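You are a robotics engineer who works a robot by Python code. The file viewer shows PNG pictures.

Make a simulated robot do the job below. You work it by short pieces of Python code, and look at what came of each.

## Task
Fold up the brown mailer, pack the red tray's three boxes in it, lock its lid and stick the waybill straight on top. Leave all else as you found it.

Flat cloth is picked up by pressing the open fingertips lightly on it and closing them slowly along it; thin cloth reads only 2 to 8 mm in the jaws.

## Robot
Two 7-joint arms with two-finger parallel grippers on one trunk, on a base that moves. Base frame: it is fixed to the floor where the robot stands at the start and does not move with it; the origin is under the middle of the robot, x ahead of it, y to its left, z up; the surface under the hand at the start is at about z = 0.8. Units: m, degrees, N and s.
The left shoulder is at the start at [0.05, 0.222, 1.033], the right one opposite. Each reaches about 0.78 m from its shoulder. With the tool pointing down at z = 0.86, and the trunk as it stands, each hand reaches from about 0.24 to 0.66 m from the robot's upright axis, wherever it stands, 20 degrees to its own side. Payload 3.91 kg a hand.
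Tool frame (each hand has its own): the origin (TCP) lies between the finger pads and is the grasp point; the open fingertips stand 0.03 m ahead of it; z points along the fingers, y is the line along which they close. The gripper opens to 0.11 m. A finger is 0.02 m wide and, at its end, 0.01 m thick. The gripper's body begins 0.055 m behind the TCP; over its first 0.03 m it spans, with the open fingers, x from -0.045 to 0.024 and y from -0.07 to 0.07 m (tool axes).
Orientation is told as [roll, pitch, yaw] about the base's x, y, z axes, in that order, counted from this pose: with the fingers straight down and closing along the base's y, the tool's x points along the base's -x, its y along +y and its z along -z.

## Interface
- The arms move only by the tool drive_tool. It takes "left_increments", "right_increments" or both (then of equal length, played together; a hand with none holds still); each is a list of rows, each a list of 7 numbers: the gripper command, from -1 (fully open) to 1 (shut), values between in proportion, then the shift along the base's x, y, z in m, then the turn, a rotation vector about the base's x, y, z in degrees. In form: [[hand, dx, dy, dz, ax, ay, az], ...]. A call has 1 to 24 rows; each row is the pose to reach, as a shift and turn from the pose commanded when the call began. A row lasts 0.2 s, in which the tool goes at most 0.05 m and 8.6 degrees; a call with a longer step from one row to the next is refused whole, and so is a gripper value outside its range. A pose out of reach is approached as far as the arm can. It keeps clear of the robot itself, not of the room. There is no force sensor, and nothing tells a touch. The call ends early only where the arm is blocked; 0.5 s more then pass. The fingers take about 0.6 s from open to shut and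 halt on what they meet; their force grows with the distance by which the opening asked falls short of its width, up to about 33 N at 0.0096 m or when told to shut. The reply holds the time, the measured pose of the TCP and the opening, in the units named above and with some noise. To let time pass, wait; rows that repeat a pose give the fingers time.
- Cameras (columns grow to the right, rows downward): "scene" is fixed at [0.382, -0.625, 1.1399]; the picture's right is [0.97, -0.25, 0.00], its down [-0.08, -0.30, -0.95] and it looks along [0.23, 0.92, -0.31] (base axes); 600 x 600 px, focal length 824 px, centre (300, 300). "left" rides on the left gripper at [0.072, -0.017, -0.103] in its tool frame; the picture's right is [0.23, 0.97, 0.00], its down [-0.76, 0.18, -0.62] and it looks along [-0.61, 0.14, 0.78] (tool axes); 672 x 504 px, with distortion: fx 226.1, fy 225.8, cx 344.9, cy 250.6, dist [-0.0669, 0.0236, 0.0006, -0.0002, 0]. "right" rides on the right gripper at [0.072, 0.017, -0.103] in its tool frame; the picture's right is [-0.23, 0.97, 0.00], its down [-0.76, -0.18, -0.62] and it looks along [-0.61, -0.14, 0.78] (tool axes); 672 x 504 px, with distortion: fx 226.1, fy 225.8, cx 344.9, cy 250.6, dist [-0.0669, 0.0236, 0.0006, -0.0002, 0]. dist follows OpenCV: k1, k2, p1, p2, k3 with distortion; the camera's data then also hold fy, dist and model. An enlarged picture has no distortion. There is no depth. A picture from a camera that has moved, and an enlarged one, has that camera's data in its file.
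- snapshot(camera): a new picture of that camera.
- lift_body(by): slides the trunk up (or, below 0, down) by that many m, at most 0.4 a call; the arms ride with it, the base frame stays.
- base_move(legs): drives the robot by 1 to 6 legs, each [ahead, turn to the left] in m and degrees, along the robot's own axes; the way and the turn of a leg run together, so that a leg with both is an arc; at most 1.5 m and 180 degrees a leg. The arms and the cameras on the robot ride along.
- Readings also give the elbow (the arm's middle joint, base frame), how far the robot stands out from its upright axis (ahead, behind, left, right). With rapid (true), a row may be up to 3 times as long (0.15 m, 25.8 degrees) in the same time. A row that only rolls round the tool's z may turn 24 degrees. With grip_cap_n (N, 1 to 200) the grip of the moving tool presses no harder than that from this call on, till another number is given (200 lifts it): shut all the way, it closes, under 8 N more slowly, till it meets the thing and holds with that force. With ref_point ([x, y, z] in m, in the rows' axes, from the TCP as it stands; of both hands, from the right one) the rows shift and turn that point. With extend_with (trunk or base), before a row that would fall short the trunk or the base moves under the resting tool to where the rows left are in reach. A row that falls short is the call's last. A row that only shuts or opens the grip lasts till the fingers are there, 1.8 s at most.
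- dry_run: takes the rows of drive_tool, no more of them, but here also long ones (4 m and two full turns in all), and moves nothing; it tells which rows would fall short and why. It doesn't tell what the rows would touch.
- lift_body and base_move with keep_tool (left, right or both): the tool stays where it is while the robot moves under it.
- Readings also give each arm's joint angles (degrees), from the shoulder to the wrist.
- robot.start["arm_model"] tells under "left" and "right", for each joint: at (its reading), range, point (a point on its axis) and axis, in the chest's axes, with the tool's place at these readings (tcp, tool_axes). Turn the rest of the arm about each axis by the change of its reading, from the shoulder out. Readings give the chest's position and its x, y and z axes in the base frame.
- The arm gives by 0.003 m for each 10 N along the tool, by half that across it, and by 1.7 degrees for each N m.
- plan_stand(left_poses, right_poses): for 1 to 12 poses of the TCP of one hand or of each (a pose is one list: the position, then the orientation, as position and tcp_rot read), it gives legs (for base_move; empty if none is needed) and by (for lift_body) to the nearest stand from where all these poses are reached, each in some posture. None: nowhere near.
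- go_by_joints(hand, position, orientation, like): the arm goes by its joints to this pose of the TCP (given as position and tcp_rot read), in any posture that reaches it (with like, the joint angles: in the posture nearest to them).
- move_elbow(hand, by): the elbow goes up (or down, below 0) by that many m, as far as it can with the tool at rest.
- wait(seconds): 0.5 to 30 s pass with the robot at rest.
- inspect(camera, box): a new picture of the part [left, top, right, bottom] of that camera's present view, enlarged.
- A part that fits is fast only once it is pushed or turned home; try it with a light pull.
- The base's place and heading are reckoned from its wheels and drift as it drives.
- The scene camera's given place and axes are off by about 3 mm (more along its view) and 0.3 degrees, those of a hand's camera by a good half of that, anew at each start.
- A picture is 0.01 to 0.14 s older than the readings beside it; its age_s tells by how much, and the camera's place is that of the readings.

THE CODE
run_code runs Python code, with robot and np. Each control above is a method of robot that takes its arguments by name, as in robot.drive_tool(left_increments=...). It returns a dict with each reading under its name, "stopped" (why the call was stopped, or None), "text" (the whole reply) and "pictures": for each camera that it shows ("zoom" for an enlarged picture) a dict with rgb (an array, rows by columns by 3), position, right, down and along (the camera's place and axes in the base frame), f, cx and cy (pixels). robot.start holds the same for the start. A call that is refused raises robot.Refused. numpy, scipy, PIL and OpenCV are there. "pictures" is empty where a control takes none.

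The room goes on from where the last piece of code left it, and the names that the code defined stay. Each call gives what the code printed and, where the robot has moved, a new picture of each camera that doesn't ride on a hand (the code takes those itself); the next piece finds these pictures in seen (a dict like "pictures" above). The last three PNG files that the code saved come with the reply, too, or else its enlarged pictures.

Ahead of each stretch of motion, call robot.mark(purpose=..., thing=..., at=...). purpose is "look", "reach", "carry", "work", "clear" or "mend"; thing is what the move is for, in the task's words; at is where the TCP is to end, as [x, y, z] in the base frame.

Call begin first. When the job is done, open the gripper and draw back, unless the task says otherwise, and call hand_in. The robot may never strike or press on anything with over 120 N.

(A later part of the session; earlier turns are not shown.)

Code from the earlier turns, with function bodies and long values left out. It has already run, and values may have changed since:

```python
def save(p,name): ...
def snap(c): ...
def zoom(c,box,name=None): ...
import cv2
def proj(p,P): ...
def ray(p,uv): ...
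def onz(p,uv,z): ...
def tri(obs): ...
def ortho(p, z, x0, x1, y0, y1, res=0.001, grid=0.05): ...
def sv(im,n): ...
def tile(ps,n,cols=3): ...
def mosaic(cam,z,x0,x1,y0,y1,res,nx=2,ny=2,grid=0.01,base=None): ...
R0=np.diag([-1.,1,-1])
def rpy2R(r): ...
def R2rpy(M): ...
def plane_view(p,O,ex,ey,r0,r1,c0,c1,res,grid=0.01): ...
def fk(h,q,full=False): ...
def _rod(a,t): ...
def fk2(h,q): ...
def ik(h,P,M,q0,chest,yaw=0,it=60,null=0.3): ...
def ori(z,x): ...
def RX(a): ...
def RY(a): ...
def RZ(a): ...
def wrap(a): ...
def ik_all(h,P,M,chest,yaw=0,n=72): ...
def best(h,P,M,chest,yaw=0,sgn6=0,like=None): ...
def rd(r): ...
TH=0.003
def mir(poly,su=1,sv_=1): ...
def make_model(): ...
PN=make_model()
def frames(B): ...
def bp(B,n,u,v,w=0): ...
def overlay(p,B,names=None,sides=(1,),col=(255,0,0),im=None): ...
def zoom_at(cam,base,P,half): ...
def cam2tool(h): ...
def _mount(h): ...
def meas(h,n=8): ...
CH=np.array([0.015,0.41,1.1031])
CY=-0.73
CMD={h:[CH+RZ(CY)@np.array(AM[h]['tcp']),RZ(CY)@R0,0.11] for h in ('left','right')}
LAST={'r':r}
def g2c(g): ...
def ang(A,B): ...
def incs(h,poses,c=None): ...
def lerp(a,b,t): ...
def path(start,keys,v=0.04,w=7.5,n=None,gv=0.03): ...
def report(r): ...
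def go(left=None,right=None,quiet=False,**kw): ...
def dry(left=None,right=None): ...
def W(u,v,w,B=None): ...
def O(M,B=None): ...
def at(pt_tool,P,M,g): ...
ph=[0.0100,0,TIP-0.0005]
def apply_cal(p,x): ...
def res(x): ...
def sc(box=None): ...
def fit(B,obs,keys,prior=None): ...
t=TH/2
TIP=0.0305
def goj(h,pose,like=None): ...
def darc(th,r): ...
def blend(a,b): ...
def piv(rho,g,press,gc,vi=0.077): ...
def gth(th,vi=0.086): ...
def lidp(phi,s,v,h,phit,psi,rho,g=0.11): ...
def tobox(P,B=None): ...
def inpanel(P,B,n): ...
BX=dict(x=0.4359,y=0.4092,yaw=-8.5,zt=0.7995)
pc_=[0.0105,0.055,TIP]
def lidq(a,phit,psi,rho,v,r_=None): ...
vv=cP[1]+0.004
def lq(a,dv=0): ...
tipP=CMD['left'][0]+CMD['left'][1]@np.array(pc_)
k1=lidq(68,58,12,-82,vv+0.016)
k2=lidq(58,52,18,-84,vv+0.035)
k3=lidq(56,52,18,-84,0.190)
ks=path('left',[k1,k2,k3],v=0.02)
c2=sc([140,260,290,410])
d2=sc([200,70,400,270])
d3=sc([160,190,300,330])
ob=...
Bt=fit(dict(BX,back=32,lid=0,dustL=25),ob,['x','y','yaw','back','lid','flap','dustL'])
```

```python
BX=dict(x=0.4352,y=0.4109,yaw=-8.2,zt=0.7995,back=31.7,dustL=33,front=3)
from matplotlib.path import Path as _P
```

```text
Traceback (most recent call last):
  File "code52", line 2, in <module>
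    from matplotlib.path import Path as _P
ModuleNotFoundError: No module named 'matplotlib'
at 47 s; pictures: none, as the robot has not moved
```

```python
BX=dict(x=0.4352,y=0.4109,yaw=-8.2,zt=0.7995,back=31.7,dustL=33,front=3)
def _samples(poly,d=0.006):
    pts=[]
    for a,b in zip(poly,np.roll(poly,-1,0)): pts+=list(np.linspace(a,b,max(2,int(np.linalg.norm(b-a)/0.003))))
    c=(poly[:,:2]*1000).astype(np.float32);lo=poly.min(0);hi=poly.max(0)
    for u in np.arange(lo[0],hi[0],d):
        for v in np.arange(lo[1],hi[1],d):
            if cv2.pointPolygonTest(c,(u*1000,v*1000),False)>0: pts.append([u,v,0])
    return np.array(pts)
SP={n:_samples(p['poly']) for n,p in PN.items()}
def gboxes(h,g):
    s=1 if h=='left' else -1;I=np.eye(3);B={}
    for k,sg in (('f+',1),('f-',-1)):
        B[k+'tip']=([0,sg*(g/2+0.0048),0.018],[0.0105,0.0048,0.0125],I)
        B[k+'mid']=([0,sg*(g/2+0.0073),-0.0175],[0.0115,0.0073,0.0225],I)
        B[k+'root']=([0,sg*(g/2+0.009),-0.048],[0.013,0.009,0.008],I)
    B['body']=([0,0,-0.08],[0.024,0.062,0.025],I);B['aux']=([-0.033,0,-0.082],[0.012,0.018,0.018],I)
    B['neck']=([0,0,-0.135],[0.034,0.034,0.03],I);B['wrist']=([0,0,-0.19],[0.042,0.042,0.038],I)
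    o,C=_mount(h);B['cam']=(o-0.014*C[:,2],[0.017,0.017,0.017],C);B['brk']=([0.05,-0.01*s,-0.125],[0.025,0.01,0.012],I)
    return B
def sdbox(P,c,hs,Rb):
    q=np.abs((P-np.asarray(c))@Rb)-hs;return np.linalg.norm(np.maximum(q,0),axis=1)+np.minimum(q.max(1),0)
def corners(c,hs,Rb):
    s=np.array([[a,b,d] for a in(-1,0,1) for b in(-1,0,1) for d in(-1,0,1)]);return (s*hs)@Rb.T+c
def edge_x(y): return 0.339+0.0157*(y-0.41)
def clear(h,pose,B,lim=0.008,skip=(),q=None):
    P,M,g=pose;Fm=frames(B);out=[]
    pts={n:SP[n]@Fm[n][0].T+Fm[n][1] for n in SP}
    for k,(c,hs,Rb) in gboxes(h,g).items():
        for n in pts:
            d=sdbox((pts[n]-P)@M,c,hs,Rb).min()-TH/2
            if d<lim and (k,n) not in skip: out.append((k,n,round(d*1000)))
        cw=corners(np.array(c),np.array(hs),Rb)@M.T+P;on=cw[:,0]>edge_x(cw[:,1])
        if on.any() and cw[on,2].min()-0.7995<lim: out.append((k,'table',round((cw[on,2].min()-0.7995)*1000)))
    if q is not None:
        _,_,pp,_=fk2(h,q);pp=pp@RZ(CY).T+CH
        for k,a,b,rr in (('fore',pp[3],pp[5],0.04),('elbow',pp[3],pp[3]+1e-4,0.06),('upper',pp[1],pp[3],0.05)):
            for n in pts:
                tt=np.clip((pts[n]-a)@(b-a)/((b-a)@(b-a)),0,1);d=np.linalg.norm(pts[n]-a-tt[:,None]*(b-a),axis=1).min()-rr
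                if d<max(lim,0.02): out.append((k,n,round(d*1000)))
    return out
def hands(pl,pr):
    best_=(9,)
    for h,pa,h2,pb in (('left',pl,'right',pr),('right',pr,'left',pl)):
        for k,(c,hs,Rb) in gboxes(h,pa[2]).items():
            cw=corners(np.array(c),np.array(hs),Rb)@pa[1].T+pa[0]
            for k2,(c2_,hs2,Rb2) in gboxes(h2,pb[2]).items():
                d=sdbox((cw-pb[0])@pb[1],c2_,hs2,Rb2).min()
                if d<best_[0]: best_=(round(d,3),h,k,k2)
    return best_
CH=np.array([0.014,0.4096,1.099])
def bw(phi,s=0.135,v=0.09,h=-0.0015):
    psi=np.interp(phi,[32,60,90,110],[26,12,-3,0]);tau=np.interp(phi,[32,60,90,110,125,145,165],[-6,-2,12,35,55,75,85])
    M=O(RY(-phi)@RZ(psi)@RX(-90-tau)@R0);c,sn=np.cos(np.radians(phi)),np.sin(np.radians(phi))
    return at([0,0.055,TIP],W(0.078+s*c-h*sn,v,0.0015+s*sn+h*c),M,0.11)
i0=bw(31.7,0.118,0.185,0.004);i1=bw(31.7,0.14,0.135,-0.001);i2=bw(31.7,0.145,0.088,-0.007)
for nm,p_,B_ in [('i0',i0,BX),('i1',i1,BX),('i2',i2,BX)]+[(f,bw(f,0.14),dict(BX,back=f)) for f in (35,50,70,90,110,125,145,165)]:
    b=best('left',p_[0],p_[1],CH,CY,-1);print(nm,b,clear('left',p_,B_))
qr=np.array(LAST['r']['right_joint angles'])
for f in (108,115,120): print(f,clear('right',tuple(CMD['right']),dict(BX,back=f,lid=9),0.03,q=qr))
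```

```text
i0 (array([ 41.,  28., -21.,  52., 133., -74., -33.]), 31, array([0.26, 0.76, 0.91])) []
i1 (array([ 43.,  24., -27.,  53., 134., -67., -33.]), 30, array([0.27, 0.74, 0.91])) []
i2 (array([ 43.,  19., -27.,  55., 130., -63., -32.]), 34, array([0.27, 0.72, 0.9 ])) [('f+tip', 'lid', 3), ('f+tip', 'dustL', 3), ('f+mid', 'lid', 3), ('f+mid', 'dustL', 3), ('body', 'beL', 6), ('body', 'dustL', 7)]
35 (array([ 41.,  20., -26.,  59., 131., -64., -34.]), 33, array([0.27, 0.72, 0.9 ])) [('f+tip', 'lid', -2), ('f+tip', 'dustL', -2), ('f+mid', 'lid', -1), ('f+mid', 'dustL', -1), ('body', 'beL', 5)]
50 (array([ 42.,  22., -26.,  60., 133., -74., -48.]), 31, array([0.27, 0.73, 0.9 ])) [('f+tip', 'lid', -1), ('f+tip', 'dustL', -1), ('f+mid', 'lid', 1), ('f+mid', 'dustL', 1)]
70 (array([ 44.,  26., -30.,  61., 136., -87., -66.]), 28, array([0.27, 0.75, 0.92])) [('f+tip', 'lid', 0), ('f+tip', 'dustL', 1), ('f+mid', 'lid', 5), ('f+mid', 'dustL', 5)]
90 (array([ 50.,  35., -45.,  66., 141., -92., -86.]), 23, array([0.27, 0.79, 0.95])) [('f+tip', 'lid', 0), ('f+tip', 'dustL', 4), ('f+mid', 'lid', 8), ('f+mid', 'dustL', 8)]
110 (array([  72.,   34.,  -82.,   54.,  153., -108., -122.]), 7, array([0.31, 0.78, 1.02])) [('f+tip', 'lid', 0)]
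125 (array([  91.,   29., -115.,   57.,  156., -106., -145.]), 8, array([0.34, 0.75, 1.09])) [('f+tip', 'lid', 0)]
145 (array([ 101.,   32., -118.,   79.,  136.,  -91., -146.]), 24, array([0.33, 0.77, 1.14])) [('f+tip', 'lid', 0)]
165 (array([  95.,   41., -107.,  102.,  106.,  -81., -129.]), 34, array([0.31, 0.81, 1.12])) [('f+tip', 'lid', 0)]
108 [('f+tip', 'base', -5), ('f+tip', 'front', 5), ('f+tip', 'table', -6), ('f+mid', 'base', 10), ('f+mid', 'front', 10), ('f+mid', 'table', 13), ('f-tip', 'base', -6), ('f-tip', 'front', 10), ('f-tip', 'feR', 20), ('f-tip', 'outR', 22), ('f-tip', 'table', -6), ('f-mid', 'base', 10), ('f-mid', 'front', 11), ('f-mid', 'feR', 16), ('f-mid', 'outR', 20), ('f-mid', 'table', 13)]
115 [('f+tip', 'base', -5), ('f+tip', 'front', 5), ('f+tip', 'table', -6), ('f+mid', 'base', 10), ('f+mid', 'front', 10), ('f+mid', 'table', 13), ('f-tip', 'base', -6), ('f-tip', 'front', 10), ('f-tip', 'feR', 20), ('f-tip', 'outR', 22), ('f-tip', 'table', -6), ('f-mid', 'base', 10), ('f-mid', 'front', 11), ('f-mid', 'feR', 16), ('f-mid', 'outR', 20), ('f-mid', 'table', 13), ('fore', 'lockR', 21)]
120 [('f+tip', 'base', -5), ('f+tip', 'front', 5), ('f+tip', 'table', -6), ('f+mid', 'base', 10), ('f+mid', 'front', 10), ('f+mid', 'table', 13), ('f-tip', 'base', -6), ('f-tip', 'front', 10), ('f-tip', 'feR', 20), ('f-tip', 'outR', 22), ('f-tip', 'table', -6), ('f-mid', 'base', 10), ('f-mid', 'front', 11), ('f-mid', 'feR', 16), ('f-mid', 'outR', 20), ('f-mid', 'table', 13), ('fore', 'lockR', 3)]
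at 47 s; pictures: none, as the robot has not moved
```

```python
def bw(phi,s=0.14,v=0.09,h=-0.0015):
    psi=np.interp(phi,[32,60,90,110,140],[26,12,-5,-6,0]);tau=np.interp(phi,[32,60,90,110,125,145,165],[-6,-2,8,24,42,68,85])
    M=O(RY(-phi)@RZ(psi)@RX(-90-tau)@R0);c,sn=np.cos(np.radians(phi)),np.sin(np.radians(phi))
    return at([0,0.055,TIP],W(0.078+s*c-h*sn,v,0.0015+s*sn+h*c),M,0.11)
for f in (100,110,120,130,145,165): print(f,best('left',*bw(f)[:2],CH,CY,-1),clear('left',bw(f),dict(BX,back=f)))
i00=bw(36,0.122,0.192,0.004)
pa=path('left',[i00,i0,i1,i2],v=0.025);pb=path(i2,[bw(f) for f in np.arange(36,121,4)],v=0.025,w=7)
dry(pa+pb)
robot.mark(purpose='reach',thing='brown mailer',at=i2[0].tolist())
r=go(pa)
L7=snap('left');d2=sc([130,130,400,400])
tile([overlay(L7,BX),overlay(d2,BX)],'w.png',2)
```

```text
100 (array([ 51.,  39., -49.,  72., 140., -92., -96.]), 23, array([0.26, 0.8 , 0.96])) [('f+tip', 'lid', 0), ('f+tip', 'dustL', 5)]
110 (array([  58.,   42.,  -61.,   72.,  143.,  -94., -109.]), 21, array([0.27, 0.82, 0.98])) [('f+tip', 'lid', 0), ('f+tip', 'dustL', 7)]
120 (array([  71.,   42.,  -81.,   69.,  146.,  -97., -125.]), 18, array([0.29, 0.81, 1.03])) [('f+tip', 'lid', 0)]
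130 (array([  84.,   40.,  -99.,   70.,  147.,  -97., -139.]), 17, array([0.31, 0.8 , 1.07])) [('f+tip', 'lid', 0)]
145 (array([  98.,   36., -115.,   80.,  137.,  -89., -146.]), 26, array([0.32, 0.79, 1.12])) [('f+tip', 'lid', 0)]
165 (array([  95.,   41., -107.,  102.,  106.,  -81., -129.]), 34, array([0.31, 0.81, 1.12])) [('f+tip', 'lid', 0)]
dry 24 every row is in reach
NOTE ["left joints allow a turn about the tool's z of: [140.0, -210.0]"]
t 48.7 stopped: None
  left [0.6151 0.4963 0.9143] [-99.4, -28.1, 21.5] gap 0.1098 dP mm [ 0.4  0.  -0.5] dR [-0.2 -0.  -0.2] q [ 44  21 -33  55 137 -61 -34]
  right [0.3548 0.3547 0.8313] [0.0, -41.0, -1.0] gap 0.0499 dP mm [-0.7 -2.2  7.5] dR [-0. -1. -0.] q [  81   20 -113  133 -150   98  -60]
  chest [0.0133, 0.4093, 1.0978]
at 49 s; pictures: scene, w.png
```

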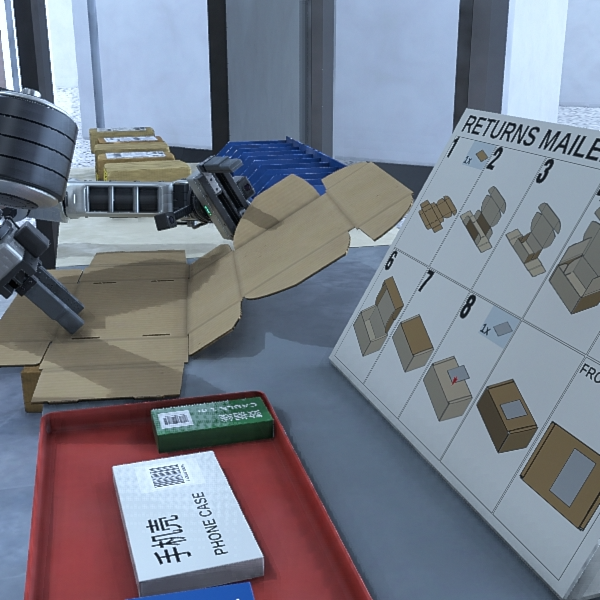

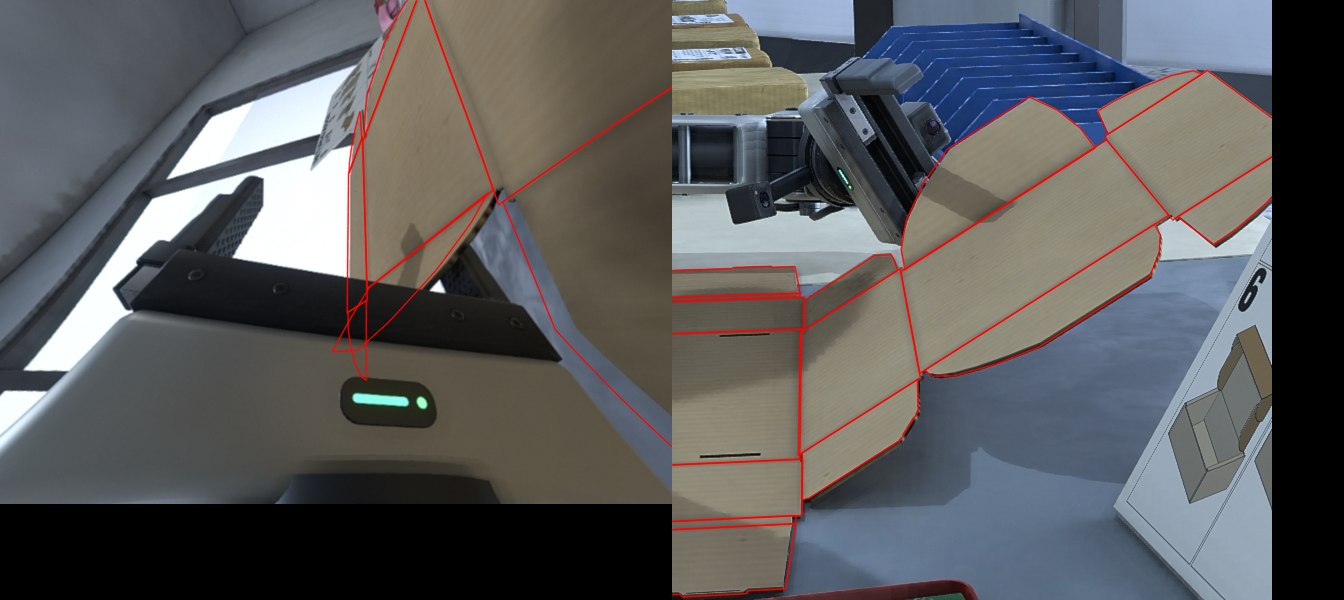

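```python
robot.mark(purpose='work',thing='brown mailer',at=pb[-1][0].tolist())
r=go(pb)
L7=snap('left');d2=sc([0,60,340,400])
tile([L7,overlay(d2,dict(BX,back=116,lid=8))],'w.png',2)
```

```text
NOTE ["left joints allow a turn about the tool's z of: [60.0, -310.0]"]
t 52.3 stopped: None
  left [0.4425 0.5578 0.9132] [47.7, -59.6, 179.3] gap 0.1098 dP mm [ 1.9 -0.7  0. ] dR [-0.3 -0.2  0. ] q [  52   33  -43   69  124 -110 -113]
  right [0.3548 0.3548 0.8313] [0.0, -41.0, -1.0] gap 0.0499 dP mm [-0.7 -2.1  7.5] dR [-0. -1. -0.] q [  81   20 -113  133 -150   98  -60]
  chest [0.0133, 0.4099, 1.0993]
at 52 s; pictures: scene, w.png
```

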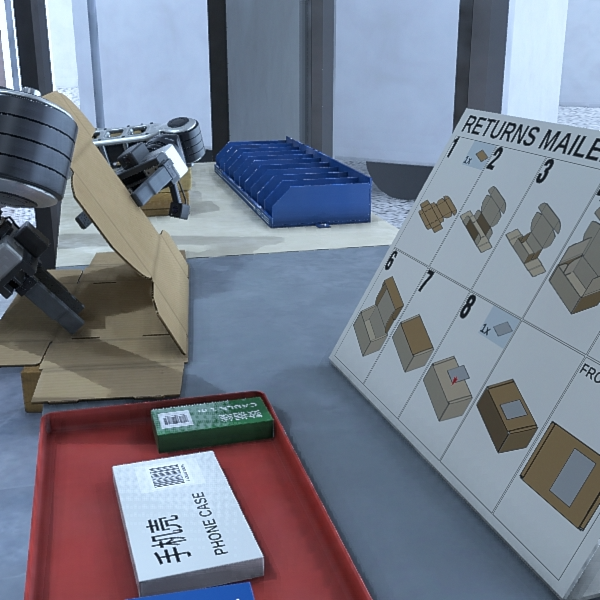

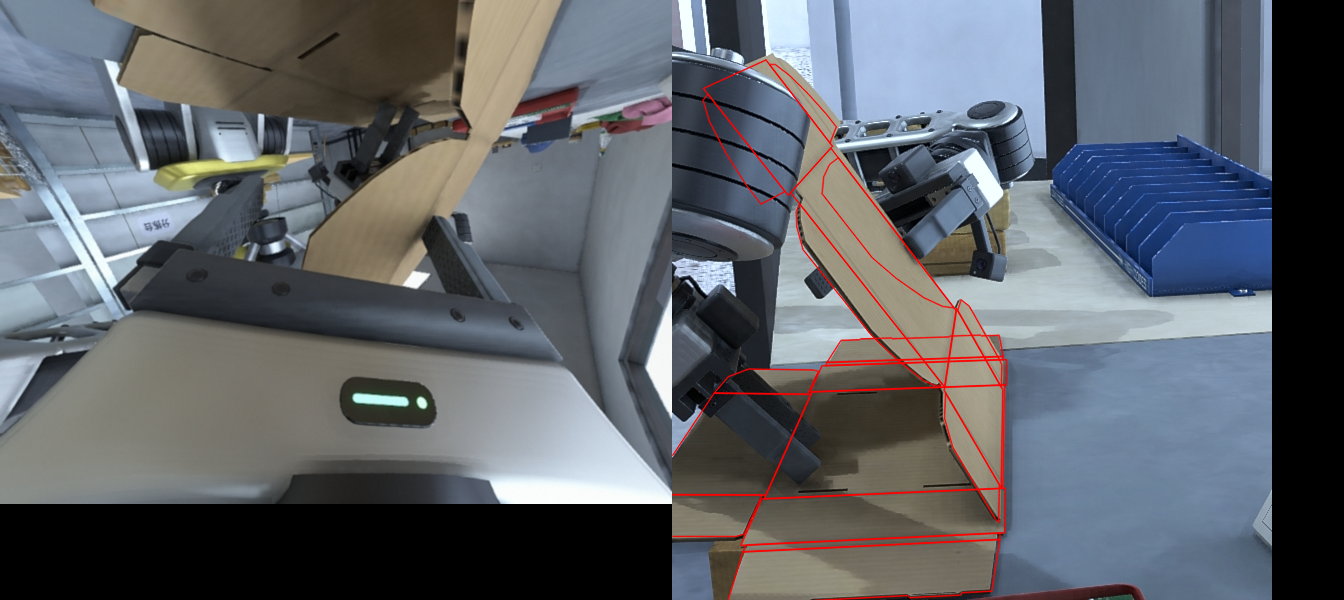

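```python
def near(h,pose,q):
    qs,el=ik_all(h,pose[0],pose[1],CH,CY)
    if len(qs)==0: return None
    return qs[np.linalg.norm(qs-q,axis=1).argmin()]
cr=tuple(CMD['right'])
e0=(cr[0]+[0,0,0.016],cr[1],0.05)
e1=at(ph,W(-0.055,-0.27,0.02),O(RY(-40)@R0),0.05)
e2=at([0,0,TIP],W(-0.02,-0.29,0.07),O(RY(-10)@R0),0.05)
pr=path('right',[e0],v=0.008)+path(e0,[e1],v=0.04);pr2=path(e1,[e2],v=0.02)
q=qr.copy()
for p_ in pr:
    q=near('right',p_,q);print(q.round(0),[c for c in clear('right',p_,dict(BX,back=116,lid=8),0.012,q=q) if c[0][:2] not in('f+','f-')])
for f in (125,140,155,165): print(f,clear('right',e1,dict(BX,back=f,lid=8),0.015,q=q),clear('right',e2,dict(BX,back=f,lid=8),0.015,q=near('right',e2,q)))
dry(right=pr+pr2)
```

```text
[  82.   19. -113.  133. -149.   97.  -60.] [('fore', 'lockR', 18)]
[  83.   19. -112.  133. -147.   97.  -60.] [('fore', 'lockR', 16)]
[  85.   26. -116.  138. -149.   96.  -59.] []
[  88.   32. -119.  143. -151.   94.  -59.] []
Traceback (most recent call last):
  File "code56", line 12, in <module>
    q=near('right',p_,q);print(q.round(0),[c for c in clear('right',p_,dict(BX,back=116,lid=8),0.012,q=q) if c[0][:2] not in('f+','f-')])
                               ^^^^^^^
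AttributeError: 'NoneType' object has no attribute 'round'
at 52 s; pictures: none, as the robot has not moved
```

```python
e1=at(ph,W(-0.005,-0.275,0.018),O(RY(-36)@R0),0.05)
e2=at([0,0,TIP],W(0.0,-0.285,0.07),O(RY(-5)@R0),0.05)
pr=path('right',[e0],v=0.009)+path(e0,[e1],v=0.04);pr2=path(e1,[e2],v=0.02)
q=qr.copy()
for p_ in pr:
    q=near('right',p_,q);print(q.round(0),[c for c in clear('right',p_,dict(BX,back=116,lid=8),0.012,q=q) if c[0][:2] not in('f+','f-') or c[1][:4] in ('lock','dust','lid')])
for f in (125,140,155,165): print(f,[c for c in clear('right',e1,dict(BX,back=f,lid=8),0.015,q=q) if c[1] not in('inR','topR','table')],clear('right',e2,dict(BX,back=f,lid=8),0.015,q=near('right',e2,q)))
dry(right=pr+pr2)
```

```text
[  82.   19. -113.  133. -149.   97.  -60.] [('fore', 'lockR', 18)]
[  83.   19. -112.  133. -147.   97.  -60.] [('fore', 'lockR', 16)]
[  86.   27. -115.  137. -148.   93.  -60.] []
[  90.   34. -119.  140. -149.   89.  -62.] []
[  95.   42. -125.  142. -150.   83.  -64.] []
[  95.   53. -125.  143. -151.   79.  -71.] []
[  96.   63. -125.  142. -151.   74.  -79.] []
[  97.   72. -124.  141. -149.   69.  -87.] []
125 [] []
140 [] []
155 [] []
165 [] []
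dry 13 every row is in reach
at 52 s; pictures: scene
```

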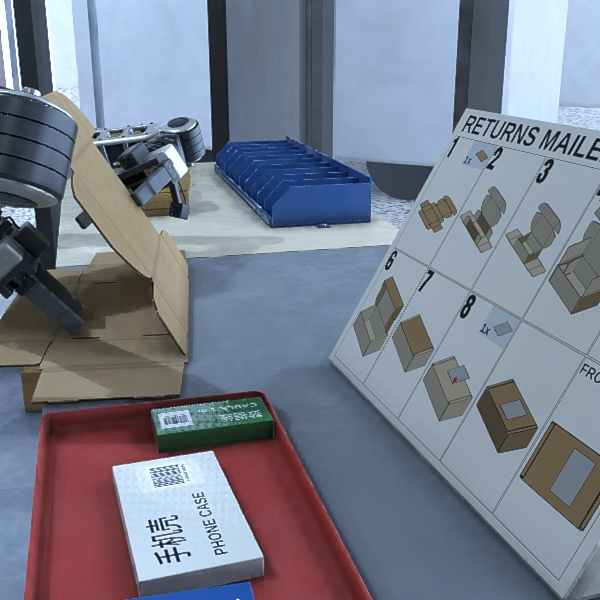

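```python
robot.mark(purpose='work',thing='brown mailer',at=bw(145)[0].tolist())
cl=tuple(CMD['left'])
pl=[cl]*7+path(cl,[bw(f) for f in np.arange(124,146,3)],v=0.025,w=7)
r=go(pl,pr+pr2)
L7=snap('left');R7=snap('right');d2=sc([0,100,300,400]);Bq=dict(BX,back=141,lid=8)
tile([overlay(L7,Bq),overlay(R7,Bq),overlay(d2,Bq)],'w.png',2)
```

```text
NOTE ["left joints allow a turn about the tool's z of: [40.0, -330.0]", "right joints allow a turn about the tool's z of: [290.0, -50.0]"]
t 56.1 stopped: None
  left [0.4256 0.567  0.8873] [22.3, -35.2, 171.7] gap 0.1098 dP mm [-0.2  0.8 -1.5] dR [-0.2  0.2  0.1] q [  70   37  -71   80  113 -107 -133]
  right [0.3909 0.1278 0.8998] [0.0, -5.0, -8.1] gap 0.0501 dP mm [-1.  -1.4 -0.1] dR [ 0.  -0.   0.1] q [ 109   67 -114  122  -92   78 -119]
  chest [0.0146, 0.4109, 1.0983]
at 56 s; pictures: scene, w.png
```

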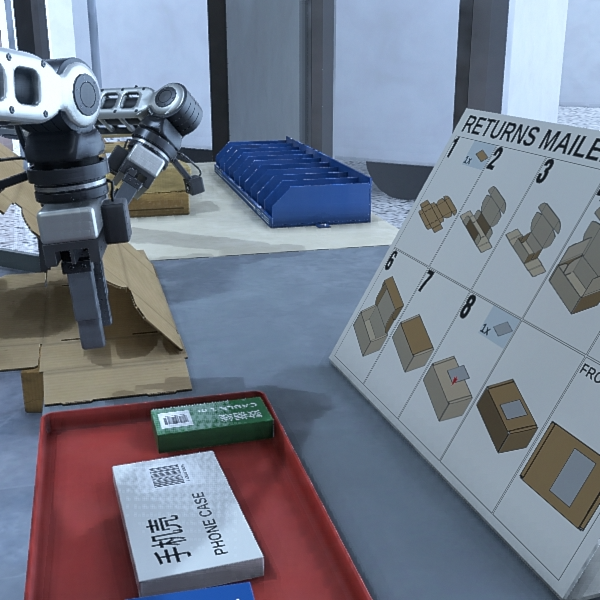

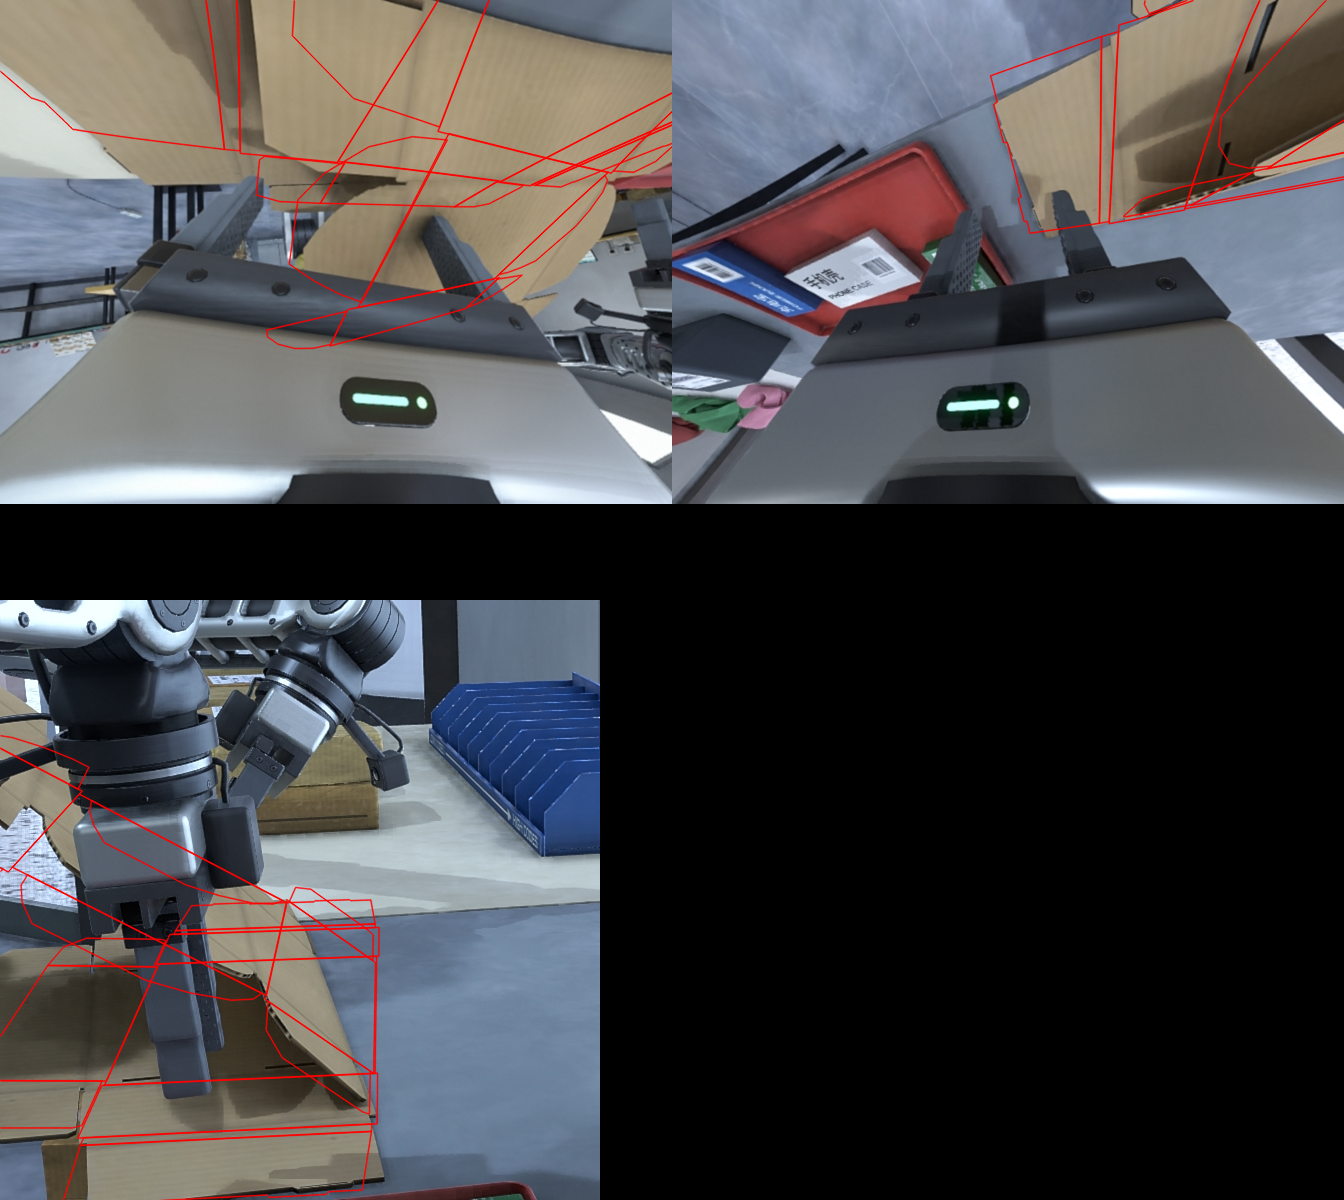

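```python
c1=sc([0,310,110,420]);c2=sc([100,290,220,410]);c3=sc([90,225,200,335]);c4=sc([0,130,120,290]);l1=zoom('left',[80,100,300,265]);l2=zoom('left',[280,80,500,245])
tile([c1,c2,c3,c4],'w.png',2);tile([l1,l2,zoom('right',[300,0,672,280]),zoom('left',[440,100,672,330])],'w2.png',2)
```

```text
at 56 s; pictures: w.png, w2.png
```

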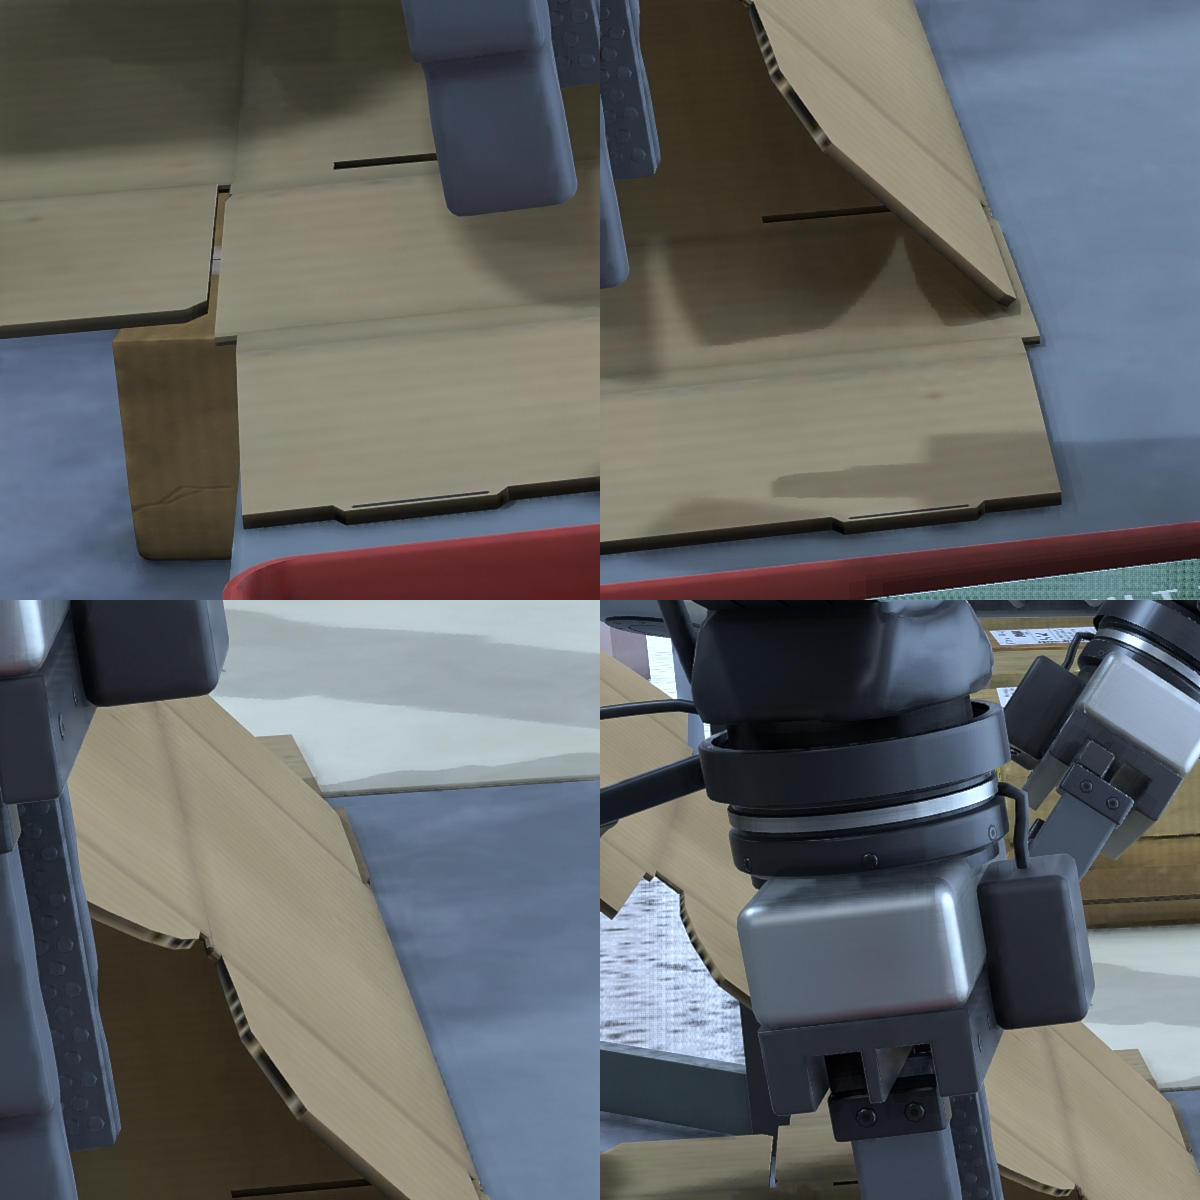

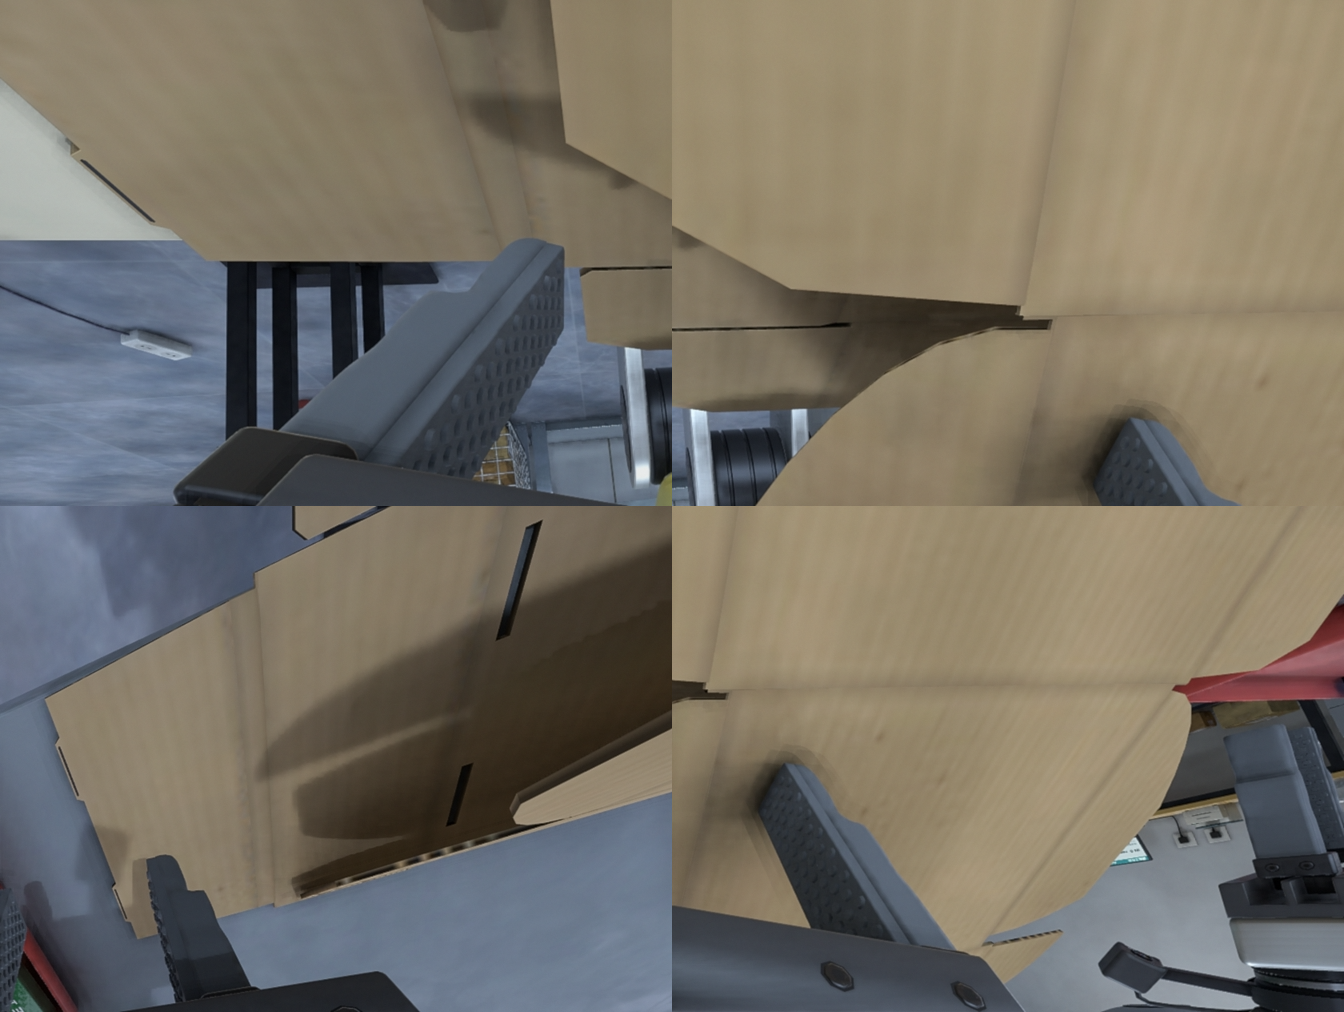

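```python
ob=[(c1,(243,514),'base',(-.0725,-.2875,t)),(c1,(215,337),'base',(-.0795,-.2015,t)),(c1,(218,186),'base',(-.0805,-.1155,t)),
(c2,(460,493),'base',(.0725,-.2875,t)),(c2,(440,337),'base',(.0795,-.2015,t)),(c2,(231,142),'back',(.139,-.1875,-t)),(c3,(293,136),'base',(.0725,.2875,t)),
(c3,(205,333),'back',(.159,-.108,-t)),(c4,(14,311),'flap',(.322,-.191,-t)),(l1,(207,261),'base',(-.0725,.2875,t)),(l1,(566,142),'back',(.139,.1875,-t)),(l2,(119,289),'back',(.1515,.163,-t))]
Bt=fit(dict(BX,back=130,lid=8),ob,['x','y','yaw','back','lid'])
tipP=CMD['left'][0]+CMD['left'][1]@np.array([0,0.055,TIP]);print(inpanel(tipP,Bt,'lid'),tobox(tipP,Bt))
```

```text
{'x': np.float64(0.4088), 'y': np.float64(0.4155), 'yaw': np.float64(-0.4015), 'back': np.float64(133.2055), 'lid': np.float64(3.927)} res mm [[-1.4, 0.5], [-0.9, -0.1], [0.3, -0.7], [0.6, 0.1], [0.2, -0.4], [0.1, 0.6], [1.5, -0.2], [0.4, 0.5], [1.4, 1.0], [-0.7, 3.9], [0.9, 3.2], [-0.3, 2.4]]
[ 0.1885  0.0896 -0.0035] [0.0032 0.0896 0.083 ]
at 56 s; pictures: none, as the robot has not moved
```

```python
BX=dict(BX,x=Bt['x'],y=Bt['y'],yaw=Bt['yaw'])
Mc=CMD['left'][1].copy();tb=tobox(tipP);s_=np.hypot(tb[0]-0.078,tb[2]-0.0015);a_=np.degrees(np.arctan2(tb[2]-0.0015,tb[0]-0.078));print(s_,a_)
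Mend=O(RY(-160)@RX(-90-80)@R0)
def bw2(a,du=0):
    f=(a-a_)/(165-a_);M=lerp((0,Mc,0),(0,Mend,0),f)[1]
    return at([0,0.055,TIP],W(0.078+du+s_*np.cos(np.radians(a)),0.0896,0.0015+s_*np.sin(np.radians(a))),M,0.11)
ks=[bw2(a,du) for a,du in zip(np.linspace(a_,163.5,9)[1:],np.linspace(0.001,0.008,8))]
print(clear('left',ks[-1],dict(BX,x=BX['x']+0.008,back=162,lid=4)));dry(ks)
robot.mark(purpose='work',thing='brown mailer',at=ks[-1][0].tolist())
r=go(ks)
L7=snap('left');c1=sc([0,310,110,420]);c2=sc([100,290,220,410]);c3=sc([0,200,200,400]);Bq=dict(BX,x=BX['x']+0.005,back=163,lid=4)
tile([overlay(L7,Bq),c1,c2,overlay(c3,Bq)],'w.png',2)
```

```text
0.1106539920960363 132.54079762885144
[('f+tip', 'lid', -2), ('f-tip', 'outL', 7), ('f-tip', 'topL', 6), ('f-tip', 'inL', 7)]
dry 8 every row is in reach
NOTE ["left joints allow a turn about the tool's z of: [50.0, -290.0]"]
t 58.2 stopped: None
  left [0.4    0.5636 0.862 ] [13.6, -19.8, 178.9] gap 0.1098 dP mm [ 2.9 -1.2 10.9] dR [-2.9 -0.9  0.6] q [  68   45  -72  101   99  -95 -123]
  right [0.3904 0.1278 0.8998] [0.0, -5.1, -8.1] gap 0.0501 dP mm [-1.5 -1.4 -0.1] dR [-0.  -0.1  0.1] q [ 109   67 -114  122  -92   78 -119]
  chest [0.0143, 0.4092, 1.0991]
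at 58 s; pictures: scene, w.png
```

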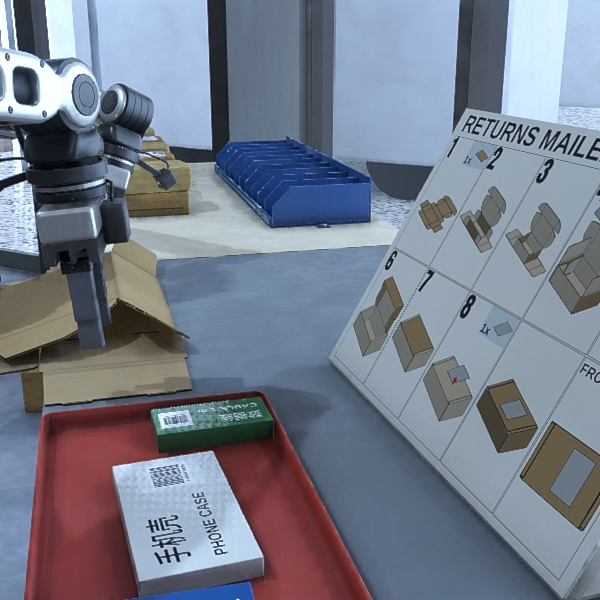

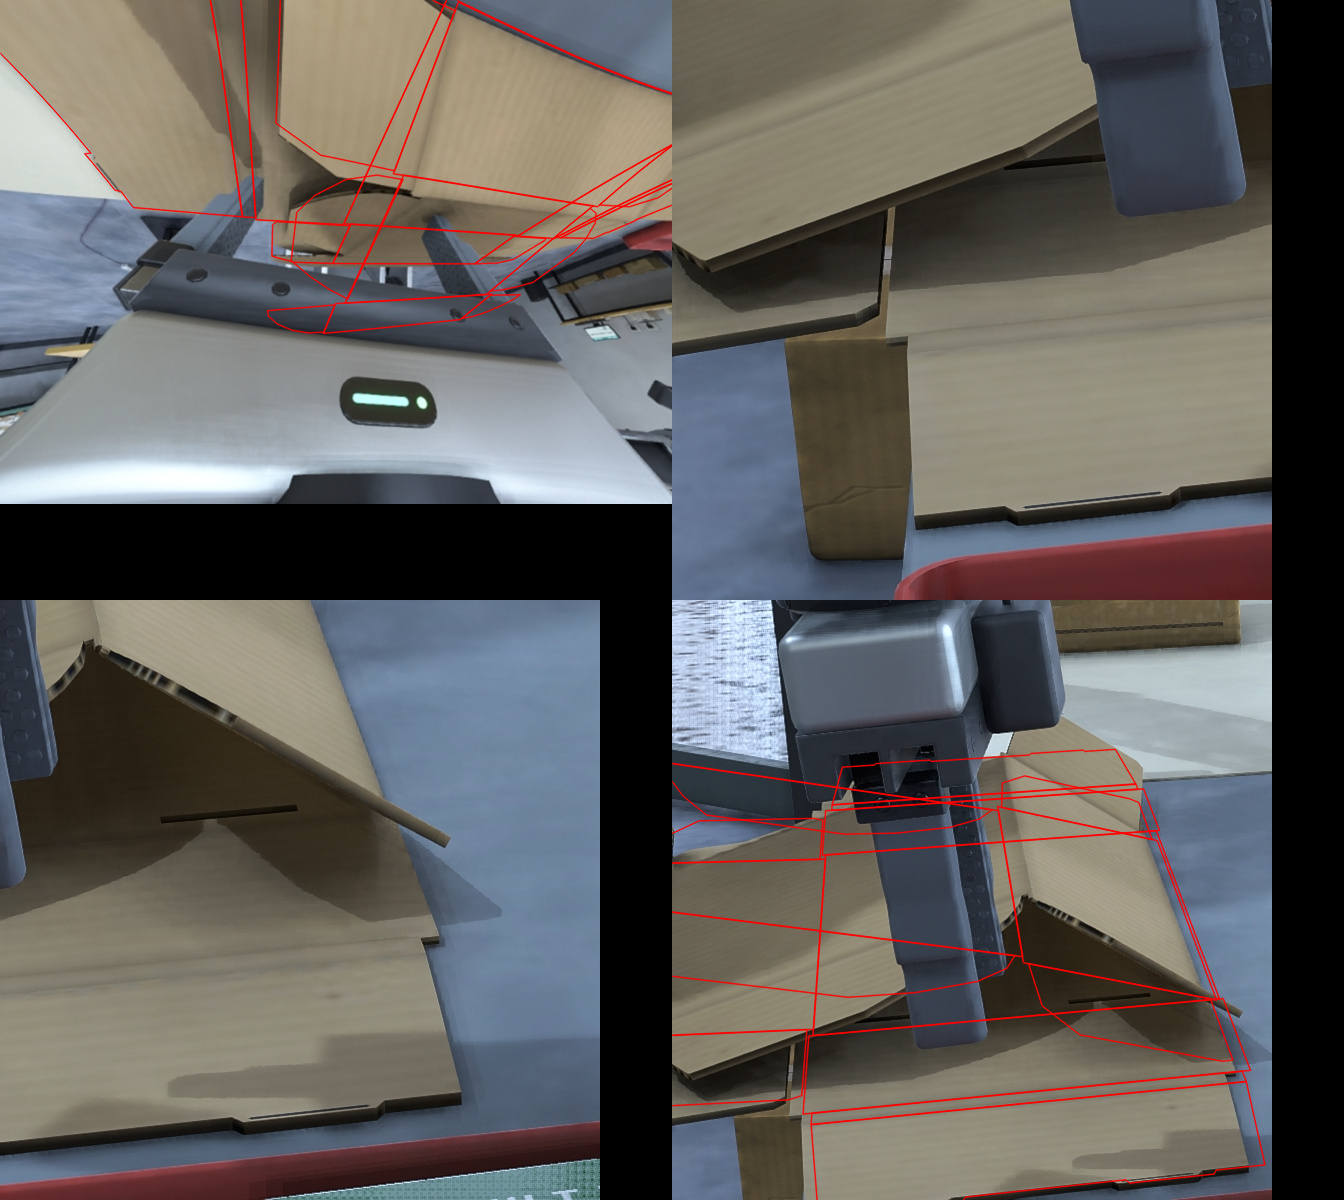

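```python
c4=sc([150,310,210,370]);c5=sc([90,220,190,320]);l1=zoom('left',[380,0,520,105]);l2=zoom('left',[250,100,450,250]);r1=zoom('right',[380,100,600,265])
tile([c4,c5,l1,l2,r1,snap('right')],'w.png',2)
```

```text
at 61 s; pictures: w.png
```

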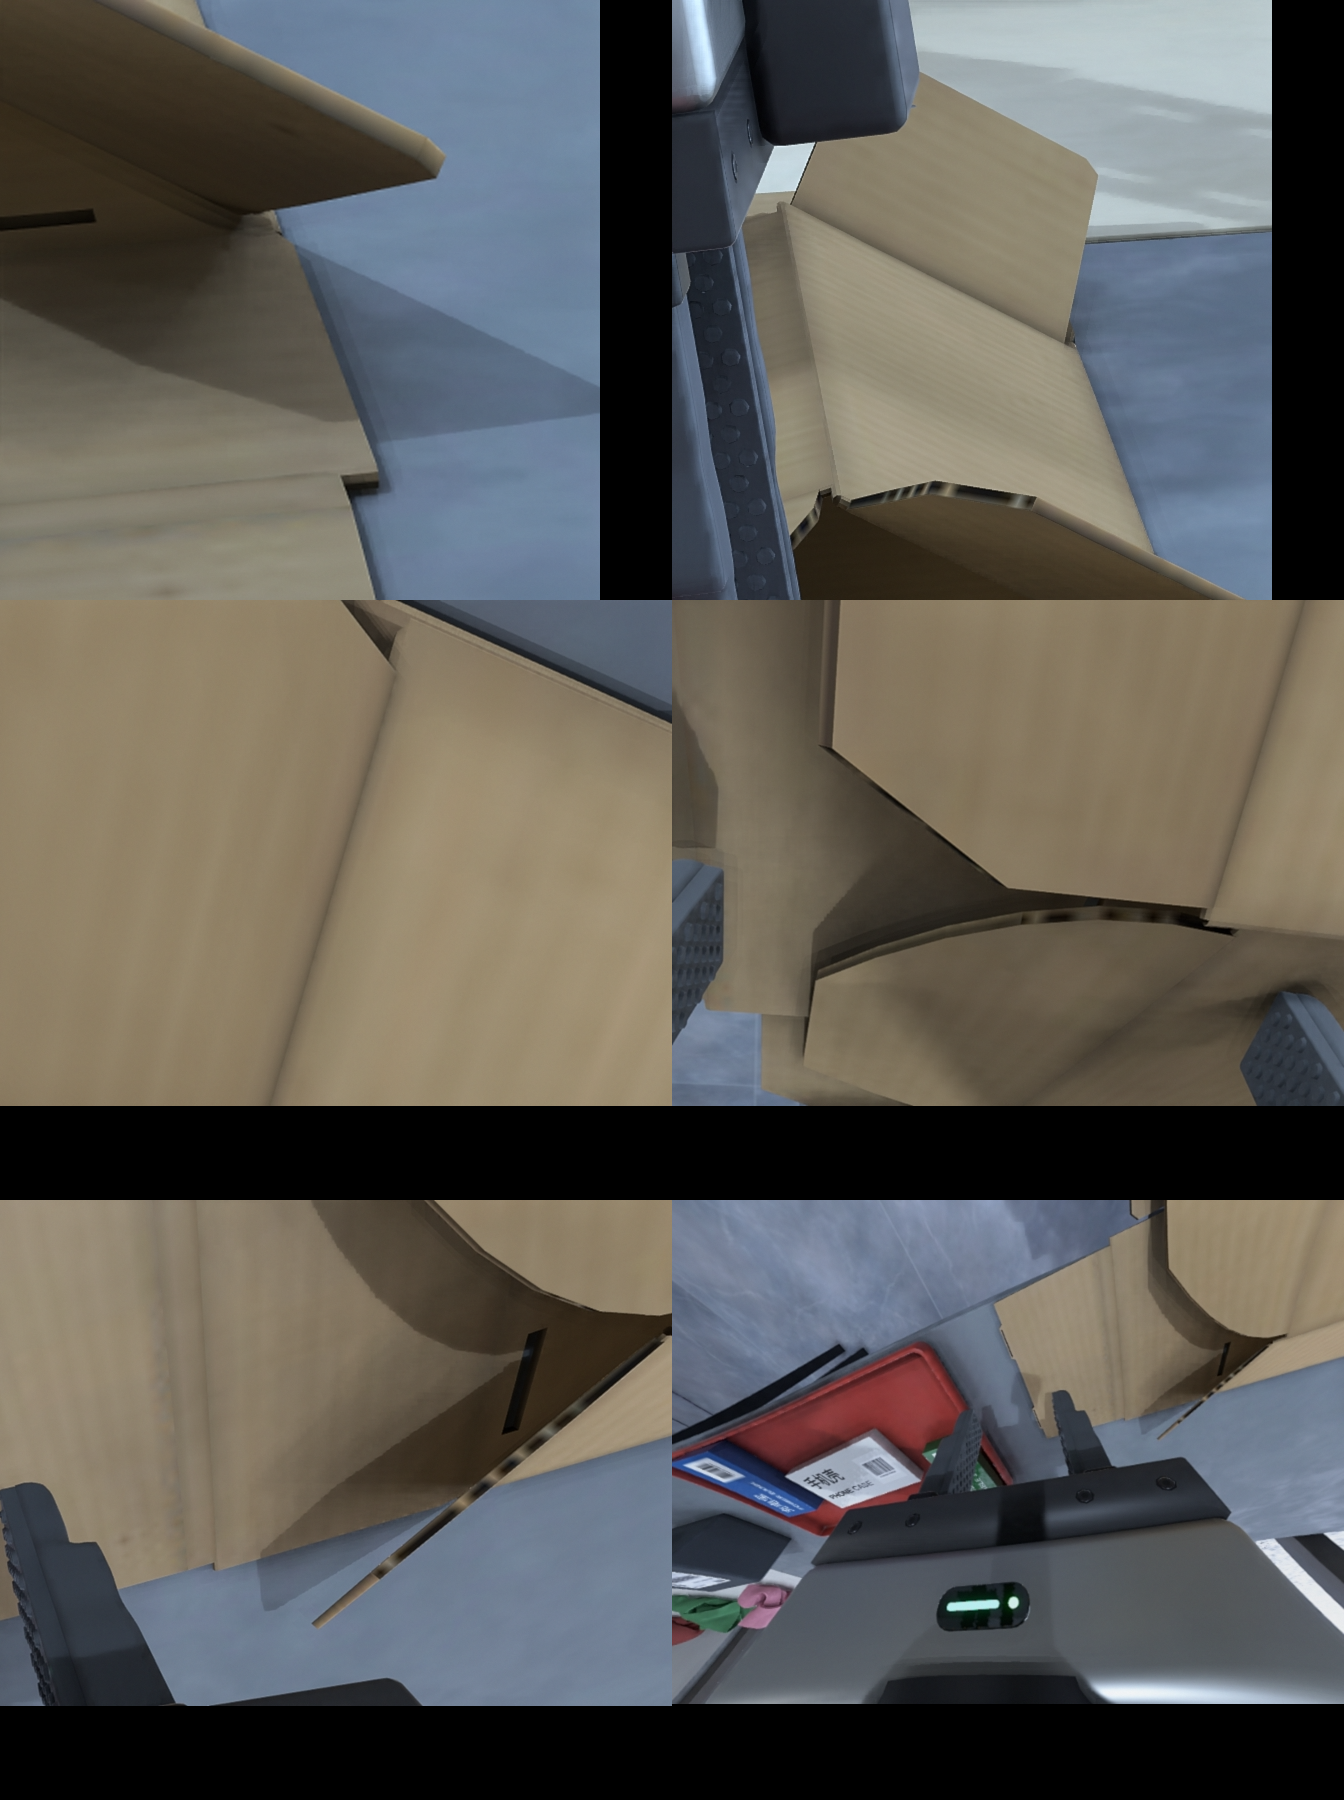

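```python
robot.mark(purpose='mend',thing='brown mailer',at=bw2(a_)[0].tolist())
back_=[bw2(a,du) for a,du in zip(np.linspace(163.5,a_,7)[1:],np.linspace(0.007,0.0,6))]
hr_up=at([0,0,TIP],W(0.01,-0.25,0.015),O(R0),0.04);hr=at([0,0,TIP],W(0.01,-0.25,-0.0005),O(R0),0.04)
pr=path('right',[hr_up],v=0.025)+path(hr_up,[hr],v=0.008)
r=go(back_,pr)
L7=snap('left');c3=sc([0,130,270,400]);c2=sc([100,290,220,410])
tile([L7,snap('right'),c3,c2],'w.png',2)
```

```text
NOTE ["left joints allow a turn about the tool's z of: [40.0, -330.0]", "right joints allow a turn about the tool's z of: [290.0, -40.0]"]
t 62.9 stopped: None
  left [0.4255 0.567  0.889 ] [22.4, -34.9, 171.5] gap 0.1098 dP mm [-0.3  0.8  0.2] dR [-0.3 -0.1 -0.1] q [  71   38  -72   80  113 -107 -134]
  right [0.4171 0.1637 0.8321] [-0.2, -0.3, -0.6] gap 0.0398 dP mm [ 0.1 -1.7  2.6] dR [-0.2 -0.3 -0.2] q [ 100   54 -117  111  -92   70 -124]
  chest [0.0139, 0.4099, 1.0991]
at 63 s; pictures: scene, w.png
```

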